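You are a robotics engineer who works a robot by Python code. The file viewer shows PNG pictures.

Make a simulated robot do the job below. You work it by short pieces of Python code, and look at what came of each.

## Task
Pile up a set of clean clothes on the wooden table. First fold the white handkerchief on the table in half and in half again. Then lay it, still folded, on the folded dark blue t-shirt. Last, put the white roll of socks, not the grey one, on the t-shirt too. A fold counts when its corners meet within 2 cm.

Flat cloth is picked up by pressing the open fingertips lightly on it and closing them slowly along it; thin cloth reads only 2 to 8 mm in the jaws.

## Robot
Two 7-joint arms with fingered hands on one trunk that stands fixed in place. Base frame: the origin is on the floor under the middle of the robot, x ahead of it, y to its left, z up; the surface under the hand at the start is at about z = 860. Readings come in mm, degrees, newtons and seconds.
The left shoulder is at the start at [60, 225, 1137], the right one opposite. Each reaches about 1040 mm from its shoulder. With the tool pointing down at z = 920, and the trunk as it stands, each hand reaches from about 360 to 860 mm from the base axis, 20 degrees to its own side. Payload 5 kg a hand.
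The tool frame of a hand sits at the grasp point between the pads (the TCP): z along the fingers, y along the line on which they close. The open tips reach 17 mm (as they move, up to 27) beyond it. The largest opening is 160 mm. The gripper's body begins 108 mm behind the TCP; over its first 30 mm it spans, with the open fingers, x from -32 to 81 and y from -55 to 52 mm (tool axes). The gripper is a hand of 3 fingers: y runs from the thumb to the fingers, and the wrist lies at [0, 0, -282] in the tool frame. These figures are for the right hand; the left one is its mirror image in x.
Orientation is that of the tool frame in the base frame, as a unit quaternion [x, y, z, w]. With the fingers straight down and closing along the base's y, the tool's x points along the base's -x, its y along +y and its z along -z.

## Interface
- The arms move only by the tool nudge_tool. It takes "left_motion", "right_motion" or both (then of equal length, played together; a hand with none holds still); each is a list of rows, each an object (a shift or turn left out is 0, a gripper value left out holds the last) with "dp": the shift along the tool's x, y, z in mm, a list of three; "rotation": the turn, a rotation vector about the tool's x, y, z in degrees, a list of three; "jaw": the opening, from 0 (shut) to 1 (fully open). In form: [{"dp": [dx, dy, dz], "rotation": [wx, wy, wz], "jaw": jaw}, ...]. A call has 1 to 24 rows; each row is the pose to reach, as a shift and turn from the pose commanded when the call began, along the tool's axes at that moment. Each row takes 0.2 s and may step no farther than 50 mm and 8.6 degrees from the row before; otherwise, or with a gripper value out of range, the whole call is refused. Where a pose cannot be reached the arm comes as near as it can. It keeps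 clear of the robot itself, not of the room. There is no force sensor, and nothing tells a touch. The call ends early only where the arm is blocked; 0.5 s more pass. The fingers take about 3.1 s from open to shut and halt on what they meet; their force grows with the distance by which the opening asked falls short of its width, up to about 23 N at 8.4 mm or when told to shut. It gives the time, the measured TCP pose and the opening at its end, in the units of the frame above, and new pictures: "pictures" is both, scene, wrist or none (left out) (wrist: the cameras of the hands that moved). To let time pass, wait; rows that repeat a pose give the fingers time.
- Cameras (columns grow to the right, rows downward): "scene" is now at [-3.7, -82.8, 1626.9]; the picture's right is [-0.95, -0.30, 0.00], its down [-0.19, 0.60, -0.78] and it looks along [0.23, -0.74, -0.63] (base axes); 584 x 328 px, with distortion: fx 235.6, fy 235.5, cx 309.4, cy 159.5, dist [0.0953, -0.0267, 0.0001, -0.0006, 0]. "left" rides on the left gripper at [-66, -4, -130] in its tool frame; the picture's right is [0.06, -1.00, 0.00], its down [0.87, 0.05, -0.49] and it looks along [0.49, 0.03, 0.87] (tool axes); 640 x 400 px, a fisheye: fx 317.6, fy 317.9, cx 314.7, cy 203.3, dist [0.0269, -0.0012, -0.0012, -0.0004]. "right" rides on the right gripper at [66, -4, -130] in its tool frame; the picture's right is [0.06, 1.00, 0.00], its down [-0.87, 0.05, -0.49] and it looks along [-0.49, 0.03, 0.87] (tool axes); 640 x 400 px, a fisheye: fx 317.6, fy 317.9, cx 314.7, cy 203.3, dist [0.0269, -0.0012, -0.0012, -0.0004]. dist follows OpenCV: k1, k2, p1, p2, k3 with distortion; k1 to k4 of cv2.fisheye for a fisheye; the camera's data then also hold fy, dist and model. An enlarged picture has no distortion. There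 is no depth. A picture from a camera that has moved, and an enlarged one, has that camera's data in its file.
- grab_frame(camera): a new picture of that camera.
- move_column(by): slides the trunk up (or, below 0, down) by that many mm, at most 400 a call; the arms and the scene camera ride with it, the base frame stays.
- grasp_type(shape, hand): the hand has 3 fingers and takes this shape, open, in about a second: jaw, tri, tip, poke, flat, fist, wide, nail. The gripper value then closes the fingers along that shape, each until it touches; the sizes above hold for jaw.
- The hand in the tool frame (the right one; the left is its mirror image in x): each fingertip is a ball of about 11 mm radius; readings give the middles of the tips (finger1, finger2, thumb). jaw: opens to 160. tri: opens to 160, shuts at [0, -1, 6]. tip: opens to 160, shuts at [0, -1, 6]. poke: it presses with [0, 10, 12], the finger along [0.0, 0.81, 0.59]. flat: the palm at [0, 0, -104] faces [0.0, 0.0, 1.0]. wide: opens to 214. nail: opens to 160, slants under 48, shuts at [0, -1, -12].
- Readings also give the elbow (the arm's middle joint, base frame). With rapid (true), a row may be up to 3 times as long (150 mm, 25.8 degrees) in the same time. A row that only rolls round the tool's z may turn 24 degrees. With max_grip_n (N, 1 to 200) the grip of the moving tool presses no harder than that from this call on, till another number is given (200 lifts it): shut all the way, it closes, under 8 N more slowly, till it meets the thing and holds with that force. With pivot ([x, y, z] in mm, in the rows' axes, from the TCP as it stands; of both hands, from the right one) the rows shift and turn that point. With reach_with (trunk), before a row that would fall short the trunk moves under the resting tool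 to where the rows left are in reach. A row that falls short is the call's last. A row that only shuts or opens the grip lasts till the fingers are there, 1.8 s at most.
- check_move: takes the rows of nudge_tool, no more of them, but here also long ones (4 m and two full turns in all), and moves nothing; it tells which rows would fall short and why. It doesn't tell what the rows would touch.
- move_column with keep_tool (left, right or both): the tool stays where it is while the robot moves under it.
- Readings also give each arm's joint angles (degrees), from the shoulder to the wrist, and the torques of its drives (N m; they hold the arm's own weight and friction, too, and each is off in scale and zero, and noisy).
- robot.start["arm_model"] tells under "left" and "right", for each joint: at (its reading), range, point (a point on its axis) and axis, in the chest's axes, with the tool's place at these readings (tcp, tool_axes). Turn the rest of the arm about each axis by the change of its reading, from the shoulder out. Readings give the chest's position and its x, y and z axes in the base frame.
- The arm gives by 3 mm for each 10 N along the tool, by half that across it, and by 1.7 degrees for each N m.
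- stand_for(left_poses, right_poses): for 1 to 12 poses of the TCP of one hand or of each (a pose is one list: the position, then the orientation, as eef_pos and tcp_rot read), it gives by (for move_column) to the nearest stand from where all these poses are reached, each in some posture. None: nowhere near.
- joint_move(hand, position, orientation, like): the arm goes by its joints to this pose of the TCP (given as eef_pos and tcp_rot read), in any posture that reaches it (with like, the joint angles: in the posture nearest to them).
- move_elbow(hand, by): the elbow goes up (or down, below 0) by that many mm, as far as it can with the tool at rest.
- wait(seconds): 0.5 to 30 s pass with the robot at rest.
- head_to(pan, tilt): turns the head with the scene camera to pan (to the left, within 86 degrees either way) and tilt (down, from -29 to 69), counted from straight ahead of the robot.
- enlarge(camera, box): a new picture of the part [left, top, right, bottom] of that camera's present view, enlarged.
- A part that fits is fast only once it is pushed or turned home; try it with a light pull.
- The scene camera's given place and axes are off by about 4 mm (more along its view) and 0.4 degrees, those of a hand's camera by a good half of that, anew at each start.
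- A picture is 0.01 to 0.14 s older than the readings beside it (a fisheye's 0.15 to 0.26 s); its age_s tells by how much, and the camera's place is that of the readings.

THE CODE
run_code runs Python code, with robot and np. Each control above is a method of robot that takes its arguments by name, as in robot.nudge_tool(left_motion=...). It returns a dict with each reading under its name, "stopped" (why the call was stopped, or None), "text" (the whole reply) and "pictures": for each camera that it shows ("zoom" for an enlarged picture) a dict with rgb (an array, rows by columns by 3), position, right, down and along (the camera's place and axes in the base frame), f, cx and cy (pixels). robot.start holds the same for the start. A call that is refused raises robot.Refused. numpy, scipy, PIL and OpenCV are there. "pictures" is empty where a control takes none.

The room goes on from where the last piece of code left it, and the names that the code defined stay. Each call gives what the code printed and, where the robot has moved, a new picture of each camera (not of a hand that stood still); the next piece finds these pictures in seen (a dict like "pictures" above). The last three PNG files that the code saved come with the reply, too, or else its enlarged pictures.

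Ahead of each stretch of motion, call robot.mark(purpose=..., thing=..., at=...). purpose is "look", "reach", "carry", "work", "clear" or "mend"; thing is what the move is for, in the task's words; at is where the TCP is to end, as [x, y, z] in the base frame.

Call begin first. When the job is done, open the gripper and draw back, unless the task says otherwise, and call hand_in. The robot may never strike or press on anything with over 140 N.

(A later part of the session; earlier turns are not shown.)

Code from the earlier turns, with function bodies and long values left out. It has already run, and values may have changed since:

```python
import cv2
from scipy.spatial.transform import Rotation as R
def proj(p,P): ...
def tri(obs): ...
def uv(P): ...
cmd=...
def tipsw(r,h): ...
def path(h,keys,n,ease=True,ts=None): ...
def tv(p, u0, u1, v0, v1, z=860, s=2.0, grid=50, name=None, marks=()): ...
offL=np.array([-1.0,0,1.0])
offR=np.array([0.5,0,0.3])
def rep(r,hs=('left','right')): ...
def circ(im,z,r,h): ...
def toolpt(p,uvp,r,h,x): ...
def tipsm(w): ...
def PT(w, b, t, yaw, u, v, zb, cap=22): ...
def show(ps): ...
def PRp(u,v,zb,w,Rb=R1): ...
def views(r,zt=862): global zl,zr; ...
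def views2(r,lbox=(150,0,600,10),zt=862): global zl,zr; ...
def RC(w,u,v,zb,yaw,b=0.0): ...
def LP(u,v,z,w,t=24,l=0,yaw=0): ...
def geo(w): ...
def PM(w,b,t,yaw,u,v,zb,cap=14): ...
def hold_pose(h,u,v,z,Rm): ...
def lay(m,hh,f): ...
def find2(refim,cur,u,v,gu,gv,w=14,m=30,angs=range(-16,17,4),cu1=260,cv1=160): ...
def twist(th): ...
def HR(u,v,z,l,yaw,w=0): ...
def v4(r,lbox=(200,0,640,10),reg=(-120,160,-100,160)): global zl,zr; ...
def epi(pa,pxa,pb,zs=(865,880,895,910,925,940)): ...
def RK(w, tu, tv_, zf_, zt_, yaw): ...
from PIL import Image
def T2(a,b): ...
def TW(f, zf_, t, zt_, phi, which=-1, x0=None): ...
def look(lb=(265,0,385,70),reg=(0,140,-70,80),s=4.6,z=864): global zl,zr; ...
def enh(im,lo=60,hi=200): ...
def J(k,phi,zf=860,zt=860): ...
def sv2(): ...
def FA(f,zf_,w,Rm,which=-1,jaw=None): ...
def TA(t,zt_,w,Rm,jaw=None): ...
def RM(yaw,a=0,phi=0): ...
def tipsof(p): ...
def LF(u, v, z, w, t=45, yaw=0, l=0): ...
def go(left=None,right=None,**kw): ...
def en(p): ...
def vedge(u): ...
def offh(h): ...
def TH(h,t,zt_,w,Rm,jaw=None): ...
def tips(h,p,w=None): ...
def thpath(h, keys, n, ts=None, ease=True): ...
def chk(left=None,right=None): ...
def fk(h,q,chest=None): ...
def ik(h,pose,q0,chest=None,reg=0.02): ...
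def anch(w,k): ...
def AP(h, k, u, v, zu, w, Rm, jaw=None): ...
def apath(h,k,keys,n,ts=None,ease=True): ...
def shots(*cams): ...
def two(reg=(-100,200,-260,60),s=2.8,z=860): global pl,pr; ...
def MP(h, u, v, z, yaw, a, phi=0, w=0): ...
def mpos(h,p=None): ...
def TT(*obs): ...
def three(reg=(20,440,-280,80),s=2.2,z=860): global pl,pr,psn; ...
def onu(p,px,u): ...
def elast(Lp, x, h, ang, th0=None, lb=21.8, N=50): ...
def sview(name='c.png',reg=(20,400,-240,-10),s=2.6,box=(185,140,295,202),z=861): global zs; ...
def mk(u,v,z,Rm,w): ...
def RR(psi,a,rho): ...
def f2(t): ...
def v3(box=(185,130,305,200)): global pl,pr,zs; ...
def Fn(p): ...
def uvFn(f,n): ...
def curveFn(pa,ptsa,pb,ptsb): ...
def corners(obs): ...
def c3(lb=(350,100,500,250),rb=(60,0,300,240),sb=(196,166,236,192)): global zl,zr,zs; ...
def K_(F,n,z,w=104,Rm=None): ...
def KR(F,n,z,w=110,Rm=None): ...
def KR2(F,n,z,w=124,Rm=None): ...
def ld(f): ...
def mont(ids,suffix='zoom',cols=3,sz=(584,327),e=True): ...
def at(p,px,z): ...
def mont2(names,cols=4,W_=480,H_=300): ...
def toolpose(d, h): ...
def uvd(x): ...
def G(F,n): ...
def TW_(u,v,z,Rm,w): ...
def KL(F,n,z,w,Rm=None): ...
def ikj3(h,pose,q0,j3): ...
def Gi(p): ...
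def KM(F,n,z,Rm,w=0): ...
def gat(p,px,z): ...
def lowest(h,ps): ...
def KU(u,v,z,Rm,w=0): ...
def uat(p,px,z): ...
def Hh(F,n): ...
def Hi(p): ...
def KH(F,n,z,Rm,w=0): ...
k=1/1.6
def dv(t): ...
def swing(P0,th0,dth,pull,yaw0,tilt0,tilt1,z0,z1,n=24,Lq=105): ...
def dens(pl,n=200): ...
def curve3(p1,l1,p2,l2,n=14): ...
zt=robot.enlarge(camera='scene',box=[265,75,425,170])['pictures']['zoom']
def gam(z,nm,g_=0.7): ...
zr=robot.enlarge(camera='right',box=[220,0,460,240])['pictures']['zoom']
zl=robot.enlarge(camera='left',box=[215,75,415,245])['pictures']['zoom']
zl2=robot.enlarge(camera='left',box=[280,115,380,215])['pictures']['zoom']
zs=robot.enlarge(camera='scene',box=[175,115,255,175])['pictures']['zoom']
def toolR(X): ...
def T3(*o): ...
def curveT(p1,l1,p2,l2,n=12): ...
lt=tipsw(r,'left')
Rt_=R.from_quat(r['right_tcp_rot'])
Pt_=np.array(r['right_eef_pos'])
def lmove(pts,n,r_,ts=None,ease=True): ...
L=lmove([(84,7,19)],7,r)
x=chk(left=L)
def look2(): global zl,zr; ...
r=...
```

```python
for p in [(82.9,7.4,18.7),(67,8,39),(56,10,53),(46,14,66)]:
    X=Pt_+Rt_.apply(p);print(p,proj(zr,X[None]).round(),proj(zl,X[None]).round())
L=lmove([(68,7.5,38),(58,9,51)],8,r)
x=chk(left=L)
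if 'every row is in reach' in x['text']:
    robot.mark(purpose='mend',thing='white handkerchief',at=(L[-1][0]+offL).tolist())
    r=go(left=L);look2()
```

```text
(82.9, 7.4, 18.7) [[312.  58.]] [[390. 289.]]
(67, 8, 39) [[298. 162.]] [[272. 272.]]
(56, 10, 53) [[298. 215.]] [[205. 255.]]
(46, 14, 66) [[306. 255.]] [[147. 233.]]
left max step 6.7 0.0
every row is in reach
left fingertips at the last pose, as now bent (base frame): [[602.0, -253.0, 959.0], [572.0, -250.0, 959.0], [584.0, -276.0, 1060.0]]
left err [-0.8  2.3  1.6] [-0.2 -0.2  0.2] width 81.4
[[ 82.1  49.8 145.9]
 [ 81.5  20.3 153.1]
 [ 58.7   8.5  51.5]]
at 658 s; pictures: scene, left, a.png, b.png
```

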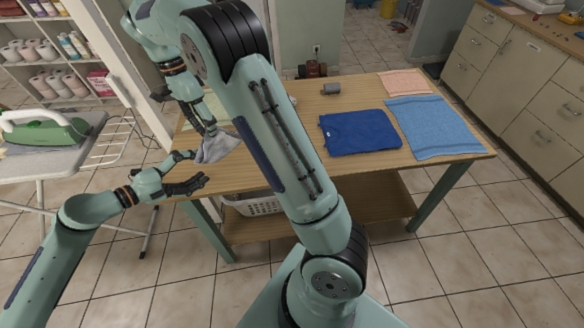

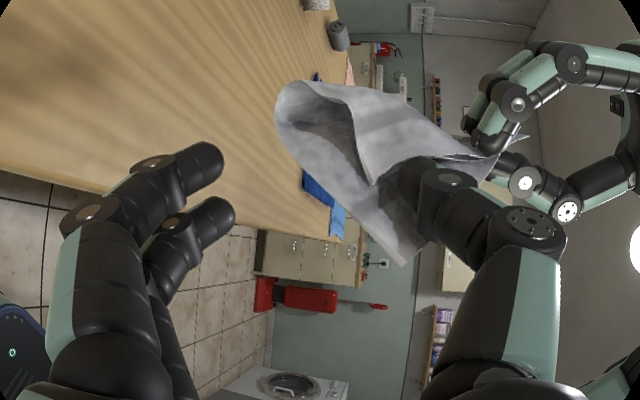

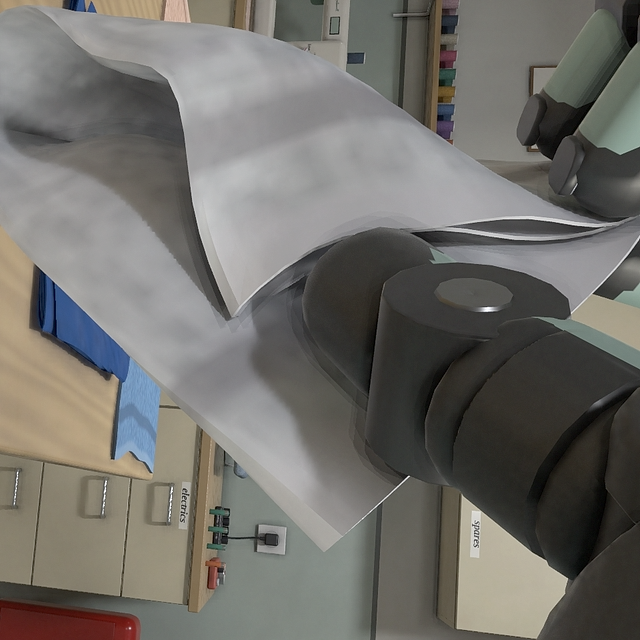

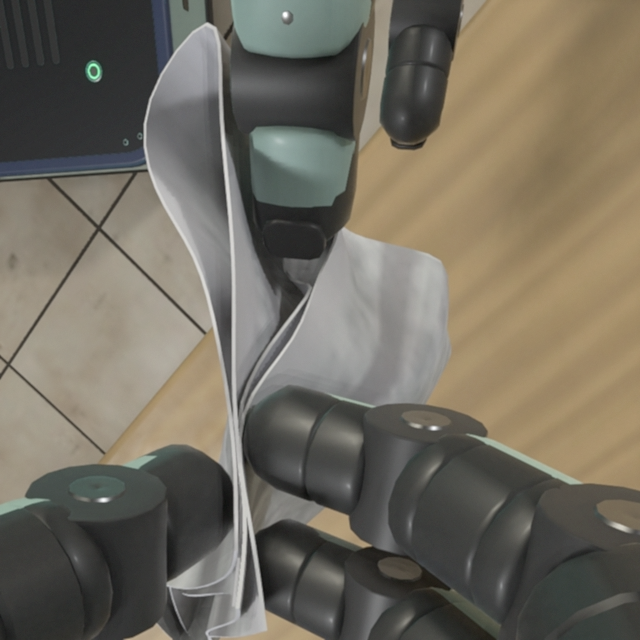

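```python
L=lmove([(56,1,47),(50,-4,50)],6,r)
x=chk(left=L)
if 'every row is in reach' in x['text']:
    robot.mark(purpose='mend',thing='white handkerchief',at=(L[-1][0]+offL).tolist())
    r=go(left=L);look2()
```

```text
left max step 3.5 0.0
every row is in reach
left fingertips at the last pose, as now bent (base frame): [[589.0, -261.0, 964.0], [559.0, -257.0, 963.0], [571.0, -283.0, 1065.0]]
left err [0.9 0.7 1. ] [-0.2 -0.2  0.2] width 81.4
[[ 72.1  39.3 144.6]
 [ 71.4   9.8 151.8]
 [ 48.6  -2.   50.2]]
at 659 s; pictures: scene, left, a.png, b.png
```

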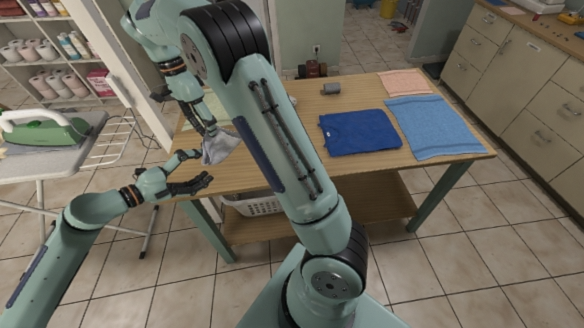

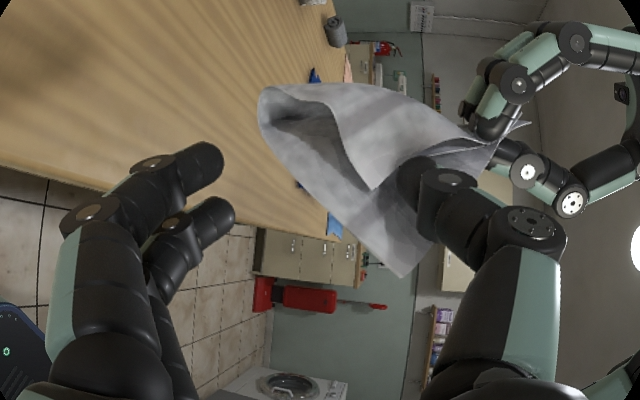

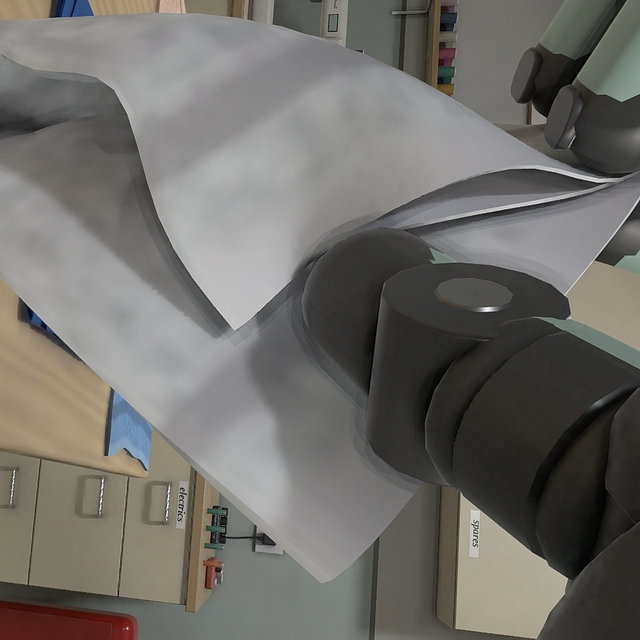

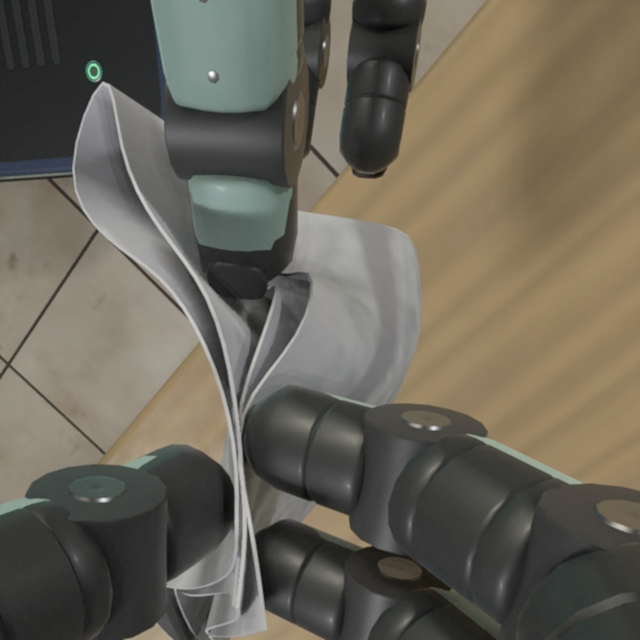

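```python
L=lmove([(66,-6,38),(76,-18,42),(72,-42,50)],10,r)
x=chk(left=L)
if 'every row is in reach' in x['text']:
    robot.mark(purpose='mend',thing='white handkerchief',at=(L[-1][0]+offL).tolist())
    r=go(left=L);look2()
    zl=robot.enlarge(camera='left',box=[230,40,490,300])['pictures']['zoom'];gam(zl,'a.png',0.8)
    zr=robot.enlarge(camera='right',box=[170,0,430,260])['pictures']['zoom'];gam(zr,'b.png',0.8)
```

```text
left max step 9.3 0.0
every row is in reach
left fingertips at the last pose, as now bent (base frame): [[553.0, -233.0, 974.0], [524.0, -229.0, 974.0], [535.0, -255.0, 1075.0]]
left err [-0.7  1.3  0.2] [-0.2 -0.2  0.2] width 81.4
[[ 95.9  -2.1 145.7]
 [ 95.3 -31.7 152.9]
 [ 72.5 -43.4  51.3]]
at 663 s; pictures: scene, left, a.png, b.png
```

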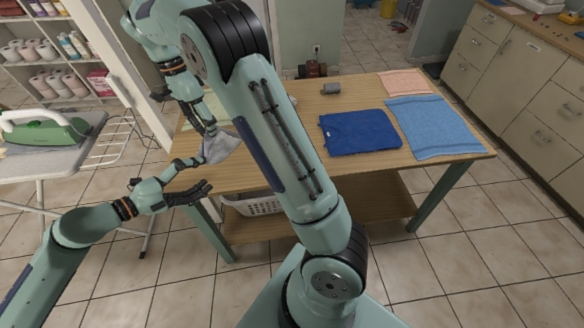

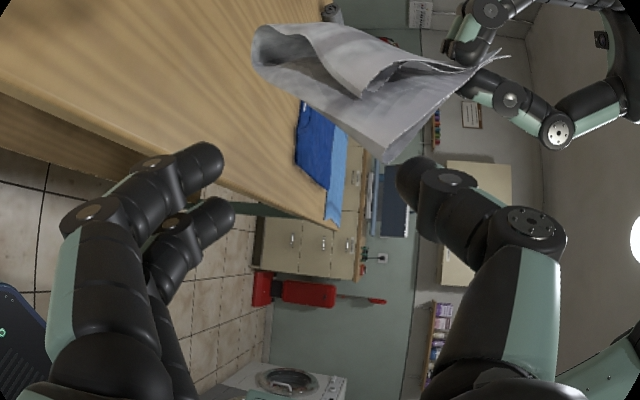

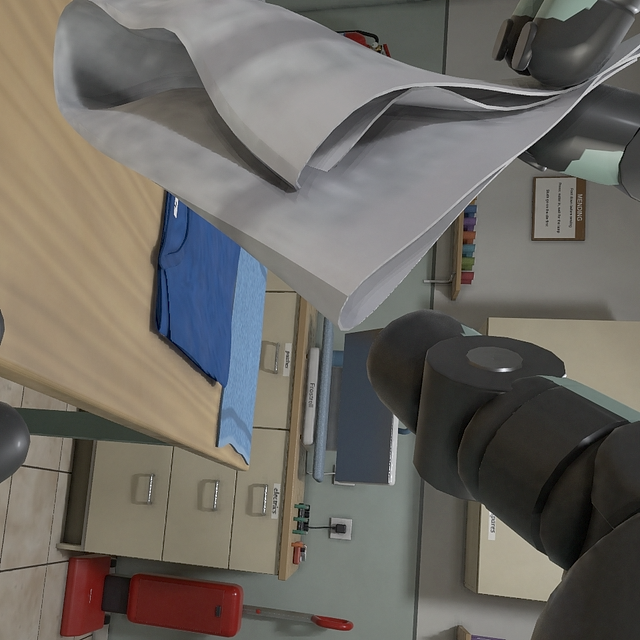

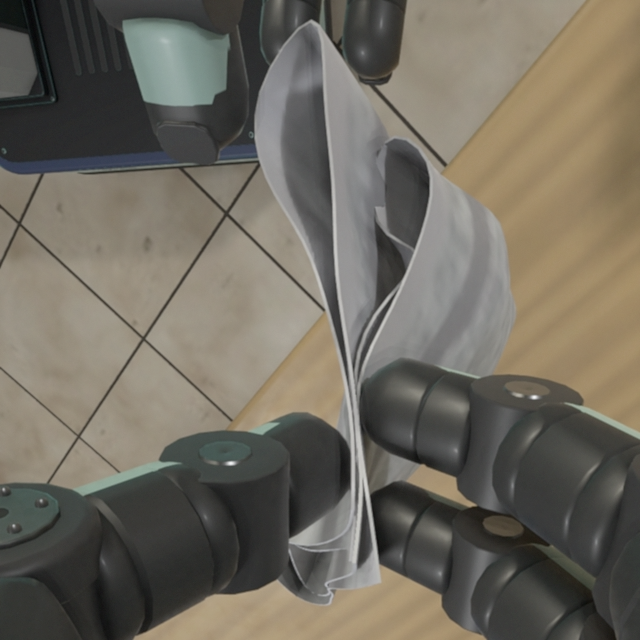

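```python
L=lmove([(100,-45,20),(135,-30,-25)],14,r)
RH2=RR(-50,36,0)
Rr=[tuple(cmd['right'])]*3+apath('right','m',[KU(240,-135,1110,RH2)],11)
x=chk(left=L,right=Rr)
if 'every row is in reach' in x['text']:
    robot.mark(purpose='mend',thing='white handkerchief',at=(Rr[-1][0]+offR).tolist())
    r=go(left=L,right=Rr,max_grip_n=12);rep(r)
    zl=robot.enlarge(camera='left',box=[190,30,430,270])['pictures']['zoom'];gam(zl,'a.png',0.8)
    zr=robot.enlarge(camera='right',box=[150,10,390,250])['pictures']['zoom'];gam(zr,'b.png',0.8)
```

```text
left max step 9.3 0.0
right max step 0.3 5.8
every row is in reach
left fingertips at the last pose, as now bent (base frame): [[593.0, -174.0, 1044.0], [563.0, -171.0, 1044.0], [575.0, -197.0, 1145.0]]
right fingertips at the last pose, as now bent (base frame): [[591.0, -319.0, 1114.0], [588.0, -349.0, 1115.0], [571.0, -332.0, 1102.0]]
left err [-1.2  0.8  0.1] [-0.2 -0.2  0.2] width 81.4
right err [-1.   1.2 -0.5] [-0.2 -0.5  0.4] width 5.4
left tipbottom [1031.6 1032.2 1133.5] uv [[357.2, -243.2], [337.2, -266.1], [329.2, -240.3]] tool [[-15.2, 51.3, 5.9], [15.2, 50.5, 6.2], [0.4, -53.2, 4.1]] tq [-7.33, -20.49, 10.65, -0.62, 0.92, -0.71, -0.25]
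right tipbottom [1103.1 1102.2 1090.2] uv [[258.3, -139.2], [235.5, -118.4], [234.0, -143.9]] tool [[15.6, 11.1, 5.0], [-15.3, 11.5, 6.4], [0.1, -12.1, 3.9]] tq [-4.94, -3.3, 6.39, -8.88, -0.73, -0.73, 0.13]
at 666 s; pictures: scene, right, left, a.png, b.png
```

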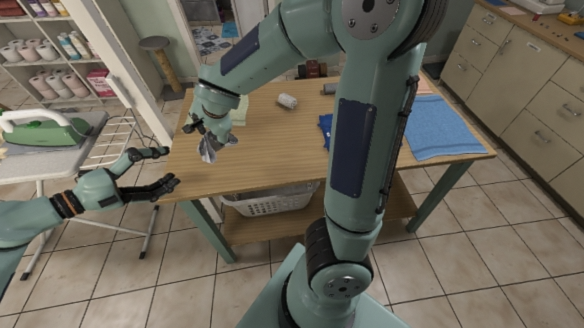

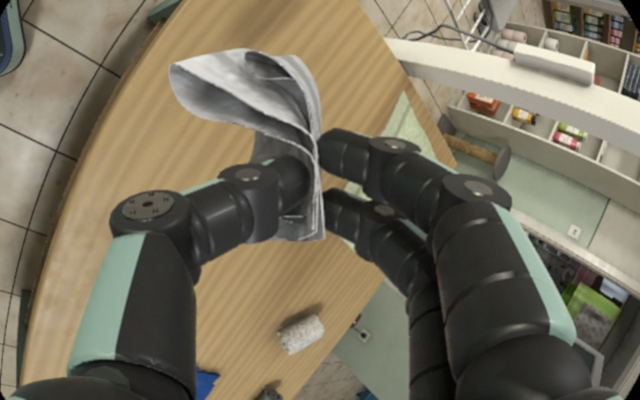

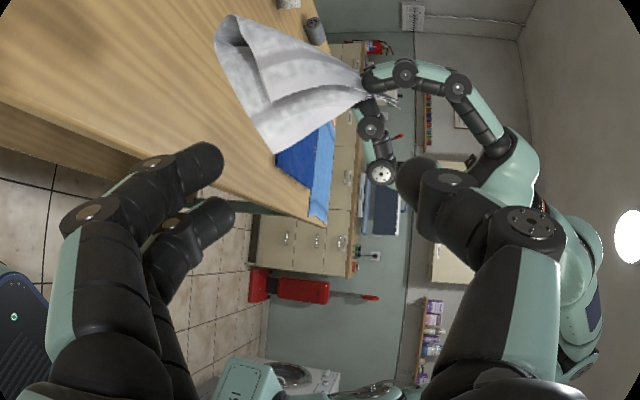

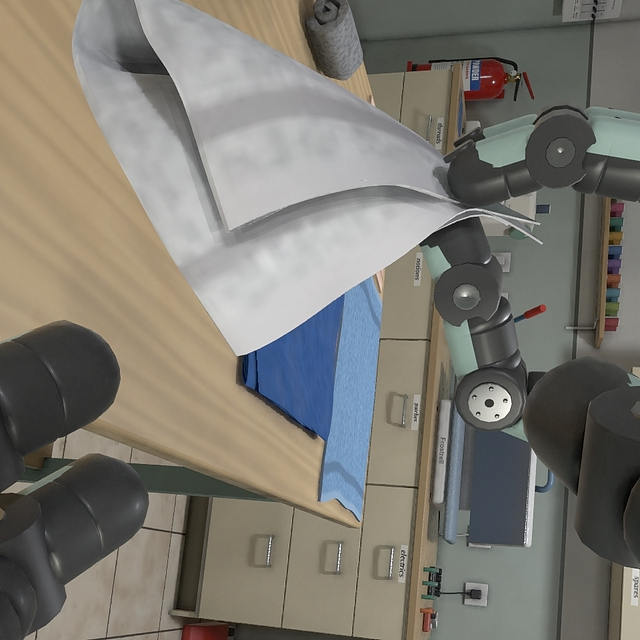

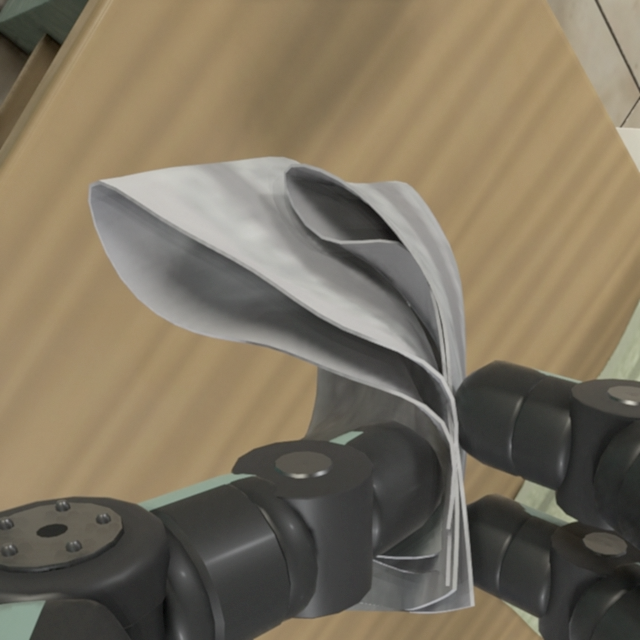

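```python
Rt_=R.from_quat(r['right_tcp_rot']);Pt_=np.array(r['right_eef_pos'])
Et=T3((zl,(227,230)),(zr,(292,170)));Eb=T3((zl,(237,356)),(zr,(93,184)));At=T3((zl,(541,243)),(zr,(448,590)));Dt=T3((zl,(540,226)),(zr,(472,606)))
print(Et,Eb,At,Dt,np.linalg.norm(Et[0]-Eb[0]),np.linalg.norm(Et[0]-Dt[0]),np.linalg.norm(Eb[0]-At[0]))
print(T3((zl,(363,181)),(zr,(402,243))))
zl=robot.enlarge(camera='left',box=[255,55,375,165])['pictures']['zoom'];gam(zl,'a.png',1.3)
zr=robot.enlarge(camera='right',box=[225,35,335,145])['pictures']['zoom'];gam(zr,'b.png',0.7)
```

```text
(array([ 58.4, -40.5,  59.8]), [0.2, 0.2]) (array([ 54.1, -78.6,  37.4]), [0.8, 0.8]) (array([ -2.1,   1.3, -28.1]), [0.1, 0.1]) (array([ -7.7,   5.4, -24.8]), [0.6, 0.6]) 44.40563027364885 116.7612093119971 117.61249933574237
(array([46.3, -9.4, 33.2]), [2.7, 2.7])
at 666 s; pictures: a.png, b.png
```

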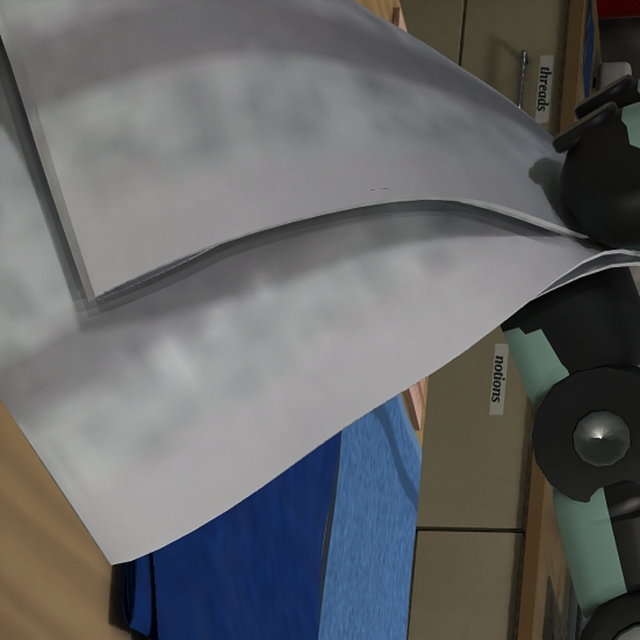

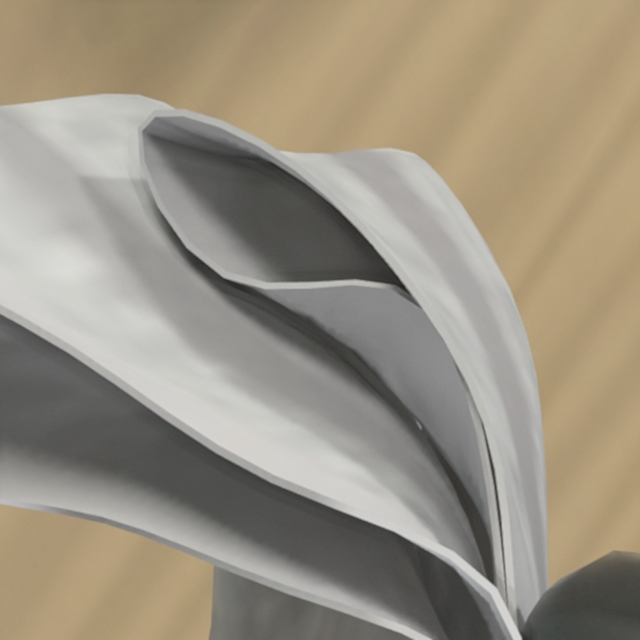

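```python
A7=apath('right','m',[KU(120,-60,1100,RR(-49,12,0)),KU(-90,50,1085,RR(-47,-6,0)),KU(-300,108,1068,RR(-45,-2,0))],24)
x=chk(right=A7)
q=np.array(r['right_joint angles']);print(q)
LAYK=[(-312,96,1015,3),(-352,56,985,10),(-388,20,958,19),(-413,-5,934,29),(-432,-22,916,37),(-442,-30,906,42)]
for p in A7[3::4]+[AP('right','m',a,b,c-11,0,RR(-45,t_,0)) for a,b,c,t_ in LAYK]:
    q,e=ik('right',(p[0]+offR,p[1]),q);print(q.round(0),round(e,1),np.ravel(uv(fk('right',q)[2][3])).round(),fk('right',q)[2][3][2].round())
```

```text
right max step 31.2 4.3
every row is in reach
right fingertips at the last pose, as now bent (base frame): [[366.0, -866.0, 1067.0], [366.0, -896.0, 1066.0], [343.0, -880.0, 1069.0]]
[-37.9   2.5 -41.7 126.9 -61.1  23.1  38.6]
[-24.   6. -38. 114. -31.  39.  -7.] 0.0 [-100. -426.] 1524.0
[ -8.  14. -37.  97. -24.  63. -37.] 0.0 [ -65. -384.] 1507.0
[  8.  23. -38.  79. -24.  81. -60.] 0.0 [ -49. -324.] 1468.0
[ 24.  32. -37.  61. -26.  95. -79.] 0.0 [ -67. -267.] 1414.0
[ 39.  37. -35.  47. -22. 101. -93.] 0.0 [-116. -236.] 1367.0
[  52.   45.  -33.   28.  -22.  112. -105.] 0.0 [-167. -214.] 1307.0
[  52.   39.  -30.   48.  -11.   91. -100.] 0.0 [-170. -233.] 1342.0
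[  59.   33.  -27.   63.    0.   77. -106.] 0.0 [-200. -262.] 1371.0
[  69.   31.  -21.   72.   14.   71. -119.] 0.0 [-238. -286.] 1376.0
[  81.   33.  -16.   75.   25.   72. -134.] 0.0 [-277. -302.] 1362.0
[  89.   36.  -11.   75.   31.   77. -145.] 0.0 [-312. -314.] 1340.0
[  94.   39.   -9.   73.   33.   81. -151.] 0.0 [-332. -322.] 1322.0
at 666 s; pictures: scene
```

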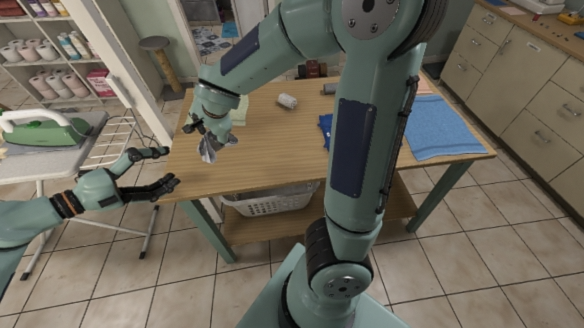

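```python
A7=apath('right','m',[KU(120,-60,1100,RR(-49,12,0)),KU(-90,45,1085,RR(-47,-7,0)),KU(-296,104,1058,RR(-46,0,0))],24)
x=chk(right=A7)
if 'every row is in reach' in x['text']:
    robot.mark(purpose='carry',thing='white handkerchief',at=(A7[-1][0]+offR).tolist())
    r=go(right=A7,max_grip_n=12);rep(r,('right',));print(r['right_joint angles'])
    zs=robot.enlarge(camera='scene',box=[300,60,420,160])['pictures']['zoom'];Image.fromarray(cv2.resize(zs['rgb'],None,fx=1.6,fy=1.6,interpolation=cv2.INTER_CUBIC)).save('c.png')
    zr=robot.enlarge(camera='right',box=[170,0,470,300])['pictures']['zoom'];gam(zr,'b.png',0.8)
```

```text
right max step 30.9 4.3
every row is in reach
right fingertips at the last pose, as now bent (base frame): [[367.0, -860.0, 1057.0], [365.0, -890.0, 1056.0], [343.0, -874.0, 1058.0]]
right err [1.2 0.7 1.7] [-0.2 -0.2  0.2] width 5.4
right tipbottom [1045.8 1044.9 1047.2] uv [[-278.2, 100.9], [-298.0, 122.9], [-303.4, 95.2]] tool [[14.2, 9.5, 5.4], [-15.3, 11.5, 6.4], [0.1, -12.1, 3.9]] tq [-6.45, -20.42, -0.73, -8.91, -0.2, 0.17, 0.15]
[49.1, 41.3, -35.6, 38.3, -15.4, 103.5, -101.4]
at 673 s; pictures: scene, right, c.png, b.png
```

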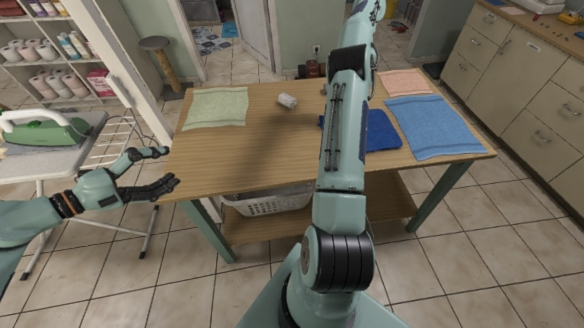

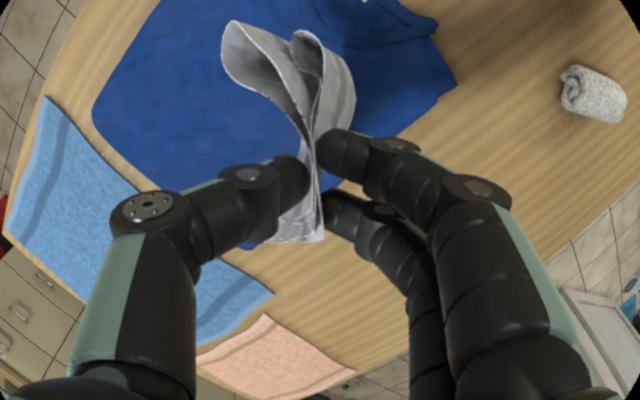

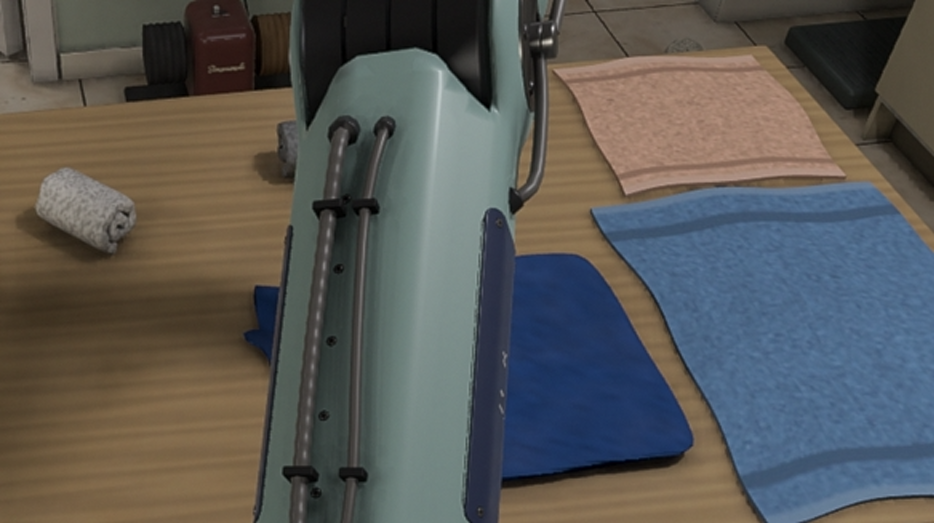

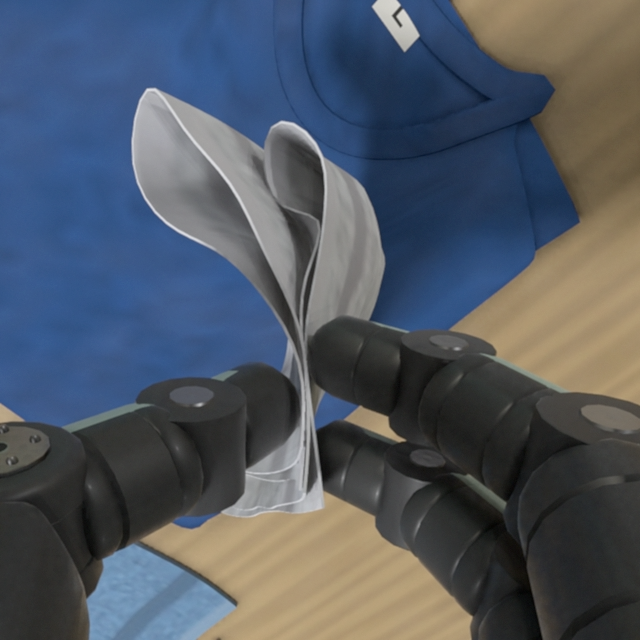

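```python
for nm,a,b in [('label',(379,326),(396,27)),('tip',(317,272),(553,90)),('sleeve',(329,219),(580,221)),('body',(360,214),(535,255))]:
    print(nm,TT((zt,(a[0]*k,a[1]*k)),(zr,b)))
fr=robot.grab_frame(camera='right')['pictures']['right']
im=tv(fr,-560,-100,-150,220,z=880,s=2,name='a.png')
zr_s=robot.enlarge(camera='right',box=[545,45,640,140])['pictures']['zoom'];gam(zr_s,'b.png',1.0)
zs_s=robot.enlarge(camera='scene',box=[270,87,306,114])['pictures']['zoom'];Image.fromarray(cv2.resize(zs_s['rgb'],None,fx=1.6,fy=1.6,interpolation=cv2.INTER_CUBIC)).save('c.png')
```

```text
label ([-185.7, 50.1], 860.3, [0.7, 0.7])
tip ([-144.1, 123.3], 861.9, [2.5, 2.5])
sleeve ([-165.4, 187.0], 866.0, [2.6, 2.6])
body ([-193.4, 185.4], 869.1, [2.0, 2.0])
at 673 s; pictures: a.png, b.png, c.png
```

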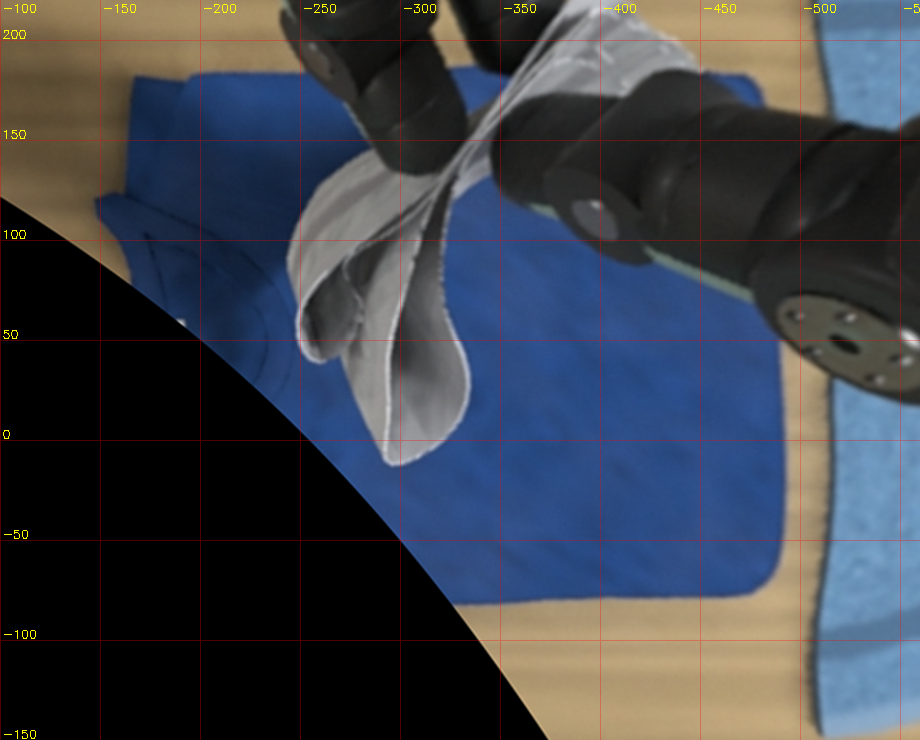

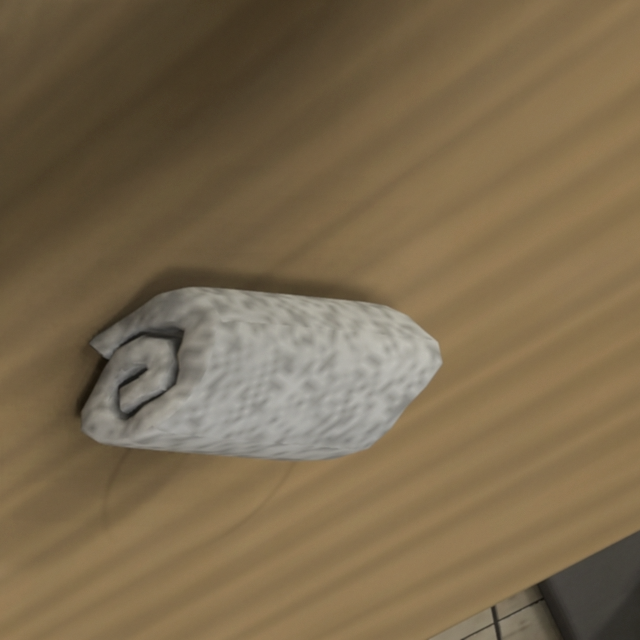

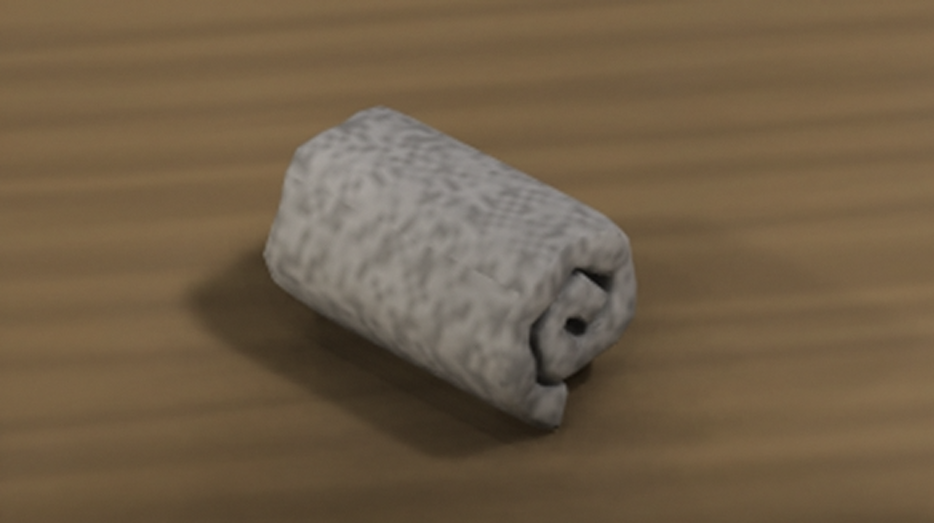

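```python
S0=np.array([-296.,104.]);dS=np.array([-146.,-124.]);dS/=np.linalg.norm(dS)
def KS(s,z,t_,yaw=-44,w=0): p=S0+s*dS;return KU(p[0],p[1],z,RR(yaw,t_,0),w)
A8=apath('right','m',[KS(14,1014,1,-45),KS(62,983,7),KS(108,955,16)],18)
x=chk(right=A8)
fr0=fr
if 'every row is in reach' in x['text']:
    robot.mark(purpose='carry',thing='white handkerchief',at=(A8[-1][0]+offR).tolist())
    r=go(right=A8,max_grip_n=12);rep(r,('right',));print(r['right_joint angles'])
    zs=robot.enlarge(camera='scene',box=[310,90,410,165])['pictures']['zoom'];Image.fromarray(cv2.resize(zs['rgb'],None,fx=1.6,fy=1.6,interpolation=cv2.INTER_CUBIC)).save('c.png')
    zr=robot.enlarge(camera='right',box=[200,0,520,320])['pictures']['zoom'];gam(zr,'b.png',0.8)
```

```text
right max step 11.9 1.7
every row is in reach
right fingertips at the last pose, as now bent (base frame): [[258.0, -866.0, 957.0], [259.0, -896.0, 956.0], [236.0, -881.0, 952.0]]
right err [ 2.3 -1.4  2.6] [-0.5 -0.3  0.2] width 5.4
right tipbottom [947.5 946.2 941.9] uv [[-360.3, 32.9], [-379.9, 55.8], [-386.1, 28.5]] tool [[14.7, 10.3, 4.4], [-15.3, 11.5, 6.4], [0.1, -12.1, 3.9]] tq [-3.94, -19.79, -0.12, -8.73, 0.28, 0.34, 0.07]
[64.6, 32.9, -25.7, 68.7, 11.7, 72.5, -117.1]
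at 677 s; pictures: scene, right, c.png, b.png
```

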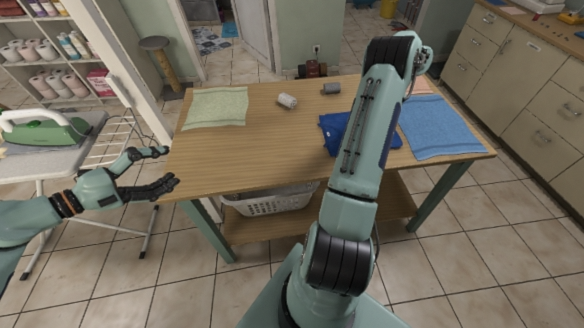

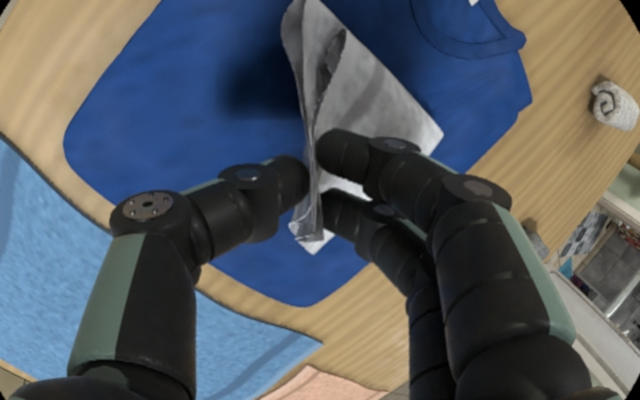

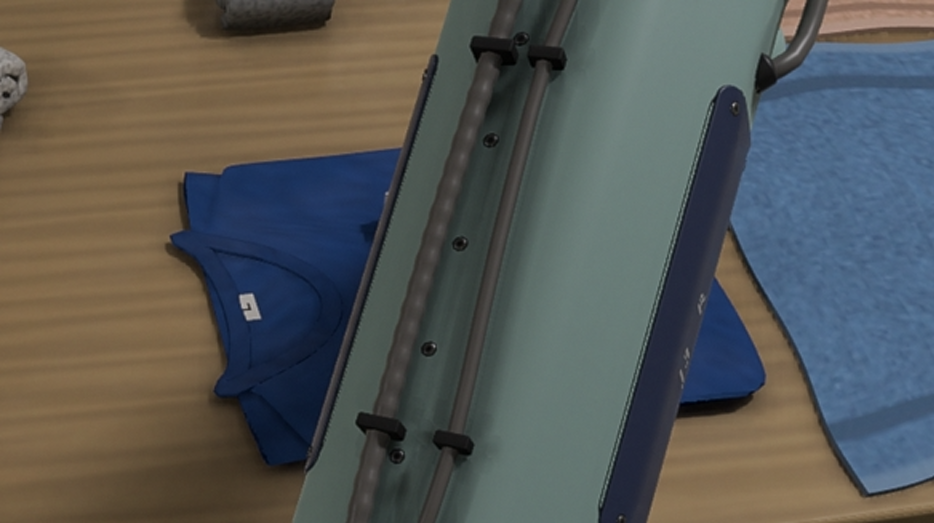

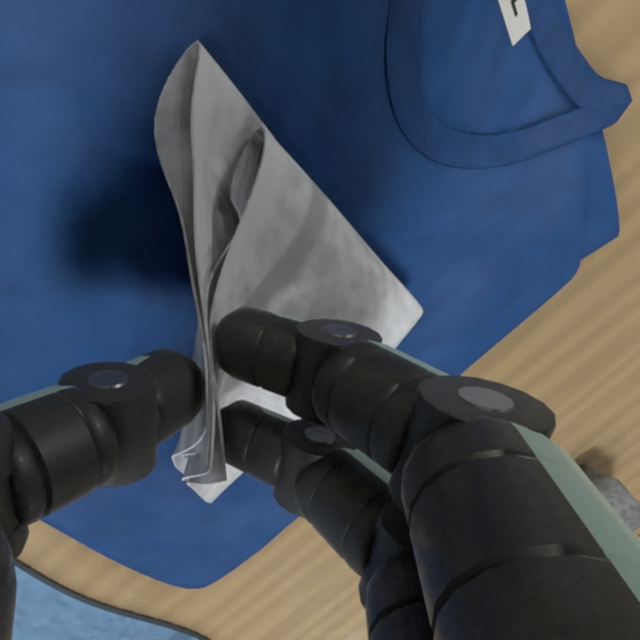

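```python
fr1=robot.grab_frame(camera='right')['pictures']['right']
z1=robot.enlarge(camera='right',box=[50,0,300,250])['pictures']['zoom']
def hp(im):
    g=im.astype(np.float32)[...,2];g=np.log(g+10);return cv2.GaussianBlur(g,(0,0),1.5)-cv2.GaussianBlur(g,(0,0),9)
def sweep(pa,pb,u0,u1,v0,v1,zs_):
    out=[]
    for z in zs_:
        a=hp(tv(pa,u0-15,u1+15,v0-15,v1+15,z=z,s=1.5,grid=0))[22:-22,22:-22];b=hp(tv(pb,u0-15,u1+15,v0-15,v1+15,z=z,s=1.5,grid=0))[22:-22,22:-22]
        out.append(round(float(np.corrcoef(a.ravel(),b.ravel())[0,1]),2))
    return out
zz=list(range(856,900,3));print(zz)
for box in [(-460,-390,-55,0),(-460,-420,-40,30),(-400,-345,-60,-20),(-250,-200,60,110),(-290,-220,130,165)]:
    print(box,sweep(fr0,fr1,*box,zz),sweep(zt,fr1,*box,zz))
print('tip',TT((fr0,(438,25)),(fr1,(526,41))),'towel corner',TT((fr0,(274,294)),(fr1,(323,343))))
im=np.hstack([tv(fr0,-520,-280,-110,130,z=876,s=2),tv(fr1,-520,-280,-110,130,z=876,s=2)]);Image.fromarray(np.clip(im.astype(float)*1.6,0,255).astype(np.uint8)).save('a.png')
```

```text
[856, 859, 862, 865, 868, 871, 874, 877, 880, 883, 886, 889, 892, 895, 898]
(-460, -390, -55, 0) [0.22, 0.32, 0.42, 0.51, 0.6, 0.65, 0.67, 0.64, 0.57, 0.49, 0.41, 0.32, 0.23, 0.14, 0.07] [0.02, 0.05, 0.15, 0.35, 0.47, 0.35, 0.07, -0.09, -0.11, -0.07, -0.05, -0.05, 0.0, 0.05, 0.1]
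(-460, -420, -40, 30) [0.07, 0.05, 0.04, 0.04, 0.06, 0.08, 0.1, 0.12, 0.13, 0.12, 0.09, 0.06, 0.04, 0.03, 0.04] [0.01, 0.1, 0.16, 0.12, 0.03, -0.02, 0.01, 0.09, 0.13, 0.13, 0.1, 0.01, -0.09, -0.17, -0.18]
(-400, -345, -60, -20) [-0.31, -0.32, -0.31, -0.3, -0.29, -0.28, -0.27, -0.27, -0.28, -0.28, -0.29, -0.29, -0.29, -0.29, -0.28] [0.06, -0.03, 0.03, 0.05, -0.02, -0.16, -0.21, 0.14, 0.35, 0.22, 0.06, -0.06, -0.08, -0.01, 0.05]
(-250, -200, 60, 110) [0.18, 0.22, 0.26, 0.28, 0.27, 0.23, 0.16, 0.09, 0.04, 0.01, 0.01, 0.03, 0.03, 0.0, -0.02] [-0.11, 0.04, 0.54, 0.46, -0.19, -0.29, -0.11, 0.03, -0.02, -0.07, -0.11, -0.09, 0.06, 0.18, 0.02]
(-290, -220, 130, 165) [0.2, 0.3, 0.29, 0.12, -0.08, -0.2, -0.3, -0.36, -0.34, -0.27, -0.21, -0.17, -0.17, -0.2, -0.23] [-0.2, -0.22, -0.17, -0.07, 0.02, 0.07, 0.06, -0.11, -0.12, -0.02, -0.23, 0.05, -0.08, -0.11, -0.13]
tip ([-145.0, 123.9], 869.5, [0.8, 0.8]) towel corner ([-522.6, 267.3], 864.2, [0.7, 0.7])
at 677 s; pictures: a.png
```

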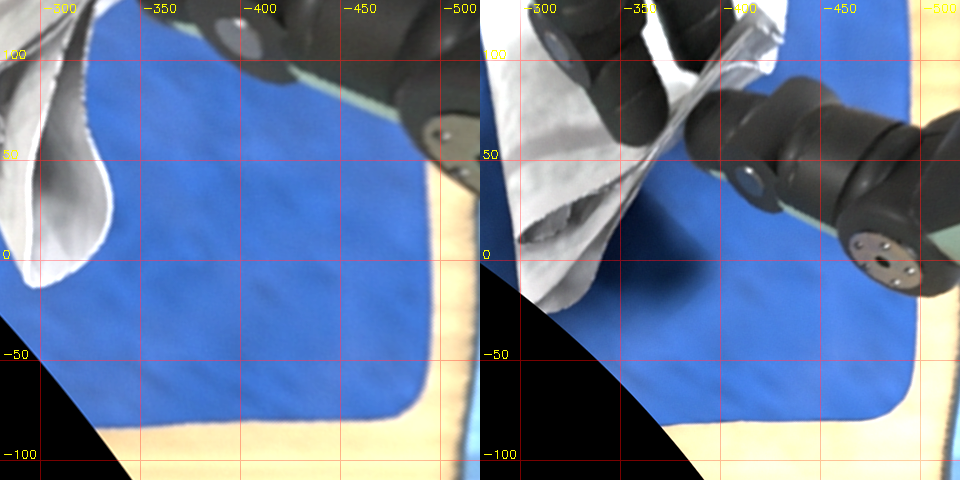

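```python
print('K',uat(zr,(424,312),885))
A9=apath('right','m',[KS(144,931,26),KS(170,912,34),KS(186,898,40)],14)
x=chk(right=A9);print(tips('right',A9[-1]),lowest('right',A9[-1]))
if 'every row is in reach' in x['text']:
    robot.mark(purpose='carry',thing='white handkerchief',at=(A9[-1][0]+offR).tolist())
    r=go(right=A9,max_grip_n=12);rep(r,('right',));print(r['right_joint angles'])
    zs=robot.enlarge(camera='scene',box=[320,95,410,165])['pictures']['zoom'];Image.fromarray(cv2.resize(zs['rgb'],None,fx=1.6,fy=1.6,interpolation=cv2.INTER_CUBIC)).save('c.png')
    zr=robot.enlarge(camera='right',box=[220,0,520,300])['pictures']['zoom'];gam(zr,'b.png',0.8)
```

```text
K [-282.   125.7]
right max step 8.7 2.1
every row is in reach
right fingertips at the last pose, as now bent (base frame): [[180.0, -871.0, 904.0], [180.0, -901.0, 904.0], [161.0, -886.0, 890.0]]
[[-4.218e+02 -2.180e+01  8.918e+02]
 [-4.427e+02 -3.000e-01  8.918e+02]
 [-4.431e+02 -2.200e+01  8.822e+02]] ([-13, np.float64(-21.0), 8], array([-456.,  -16.]), np.float64(880.6))
right err [ 3.9 -2.1  3.3] [-0.4 -0.5  0.2] width 6.4
right tipbottom [896.  895.4 881.3] uv [[-418.9, -16.1], [-439.6, 5.9], [-442.9, -18.6]] tool [[14.8, 11.8, 5.0], [-15.4, 11.5, 5.8], [0.1, -12.2, 3.9]] tq [2.22, -19.07, -1.23, -6.9, -0.42, 0.26, 0.15]
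[89.5, 40.4, -12.8, 70.2, 33.2, 81.7, -150.3]
at 681 s; pictures: scene, right, c.png, b.png
```

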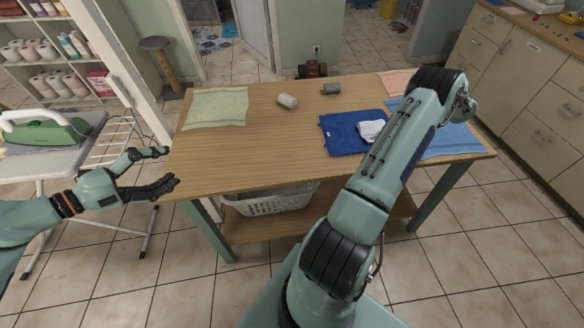

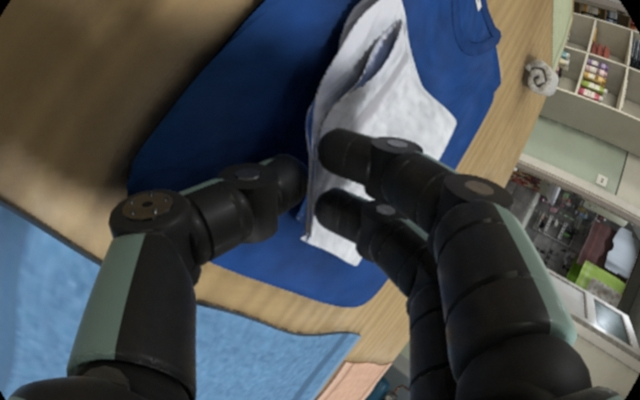

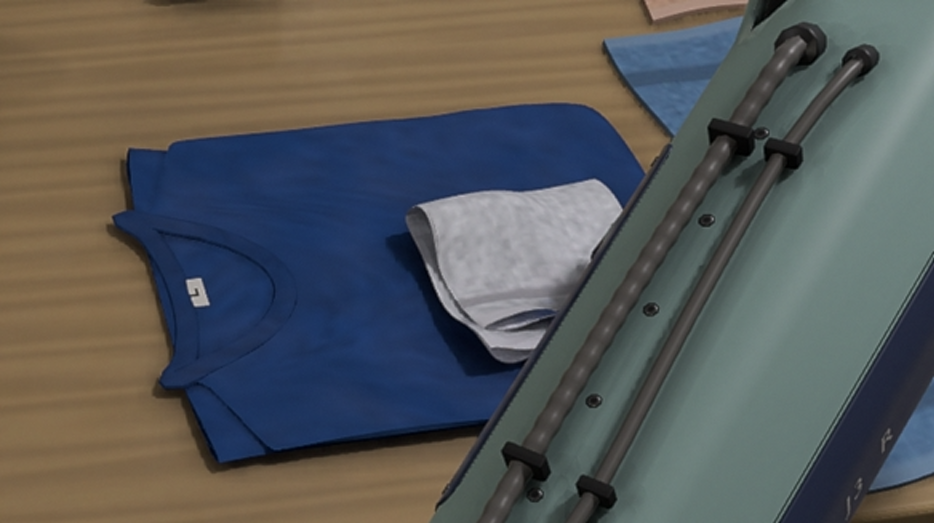

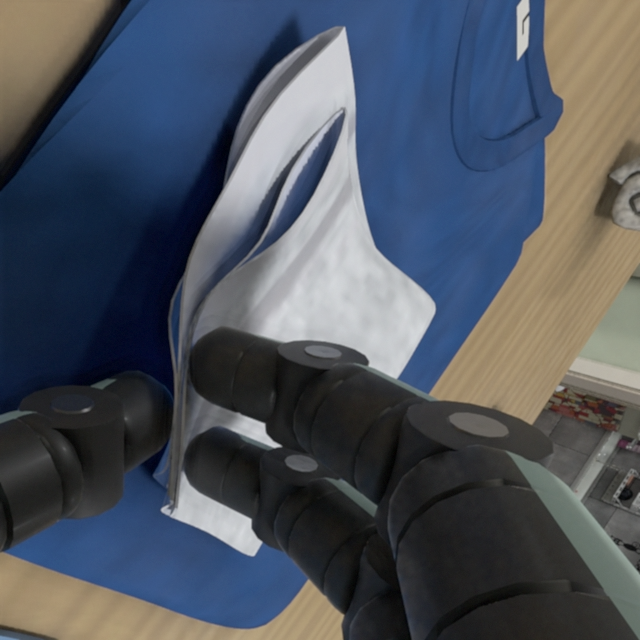

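```python
Rh=cmd['right'][1];t0=tips('right',tuple(cmd['right']))[2];print(t0)
sv=list(cmd['right'])
R2=apath('right','t',[(t0[0]-2,t0[1]-2,t0[2]-2.5,36,Rh)],7,ease=False);R2+=[R2[-1]]
cmd['right']=list(R2[-1]);dd=-dv(44)
R3=apath('right','t',[(t0[0]+25*dd[0],t0[1]+25*dd[1],t0[2]-2.5,46,Rh),(t0[0]+48*dd[0],t0[1]+48*dd[1],t0[2]-1,54,Rh),(t0[0]+60*dd[0],t0[1]+60*dd[1],t0[2]+14,62,RR(-46,37,0))],14)
cmd['right']=sv
RA=R2+R3
x=chk(right=RA)
if 'every row is in reach' in x['text']:
    robot.mark(purpose='clear',thing='white handkerchief',at=(RA[-1][0]+offR).tolist())
    r=go(right=RA,max_grip_n=12);rep(r,('right',));print(r['right_joint angles'])
    zs=robot.enlarge(camera='scene',box=[340,105,410,160])['pictures']['zoom'];Image.fromarray(cv2.resize(zs['rgb'],None,fx=1.6,fy=1.6,interpolation=cv2.INTER_CUBIC)).save('c.png')
    zr=robot.enlarge(camera='right',box=[240,0,500,260])['pictures']['zoom'];gam(zr,'b.png',0.8)
```

```text
[-443.1  -22.   882.2]
right max step 3.5 0.0
right max step 5.4 0.9
every row is in reach
right fingertips at the last pose, as now bent (base frame): [[146.0, -872.0, 940.0], [145.0, -902.0, 940.0], [125.0, -886.0, 926.0]]
right err [ 1.5 -0.5  0.7] [ 0.  -0.2  0.4] width 64.5
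right tipbottom [945.4 945.9 893.7] uv [[-428.6, -25.2], [-450.1, -3.5], [-488.4, -64.6]] tool [[15.3, 40.7, 6.1], [-15.3, 41.4, 5.9], [0.1, -46.3, 4.9]] tq [-0.09, -19.54, 0.04, -8.19, 0.82, 1.46, 0.16]
[90.7, 36.6, -14.6, 70.7, 29.4, 83.7, -147.9]
at 686 s; pictures: scene, right, c.png, b.png
```

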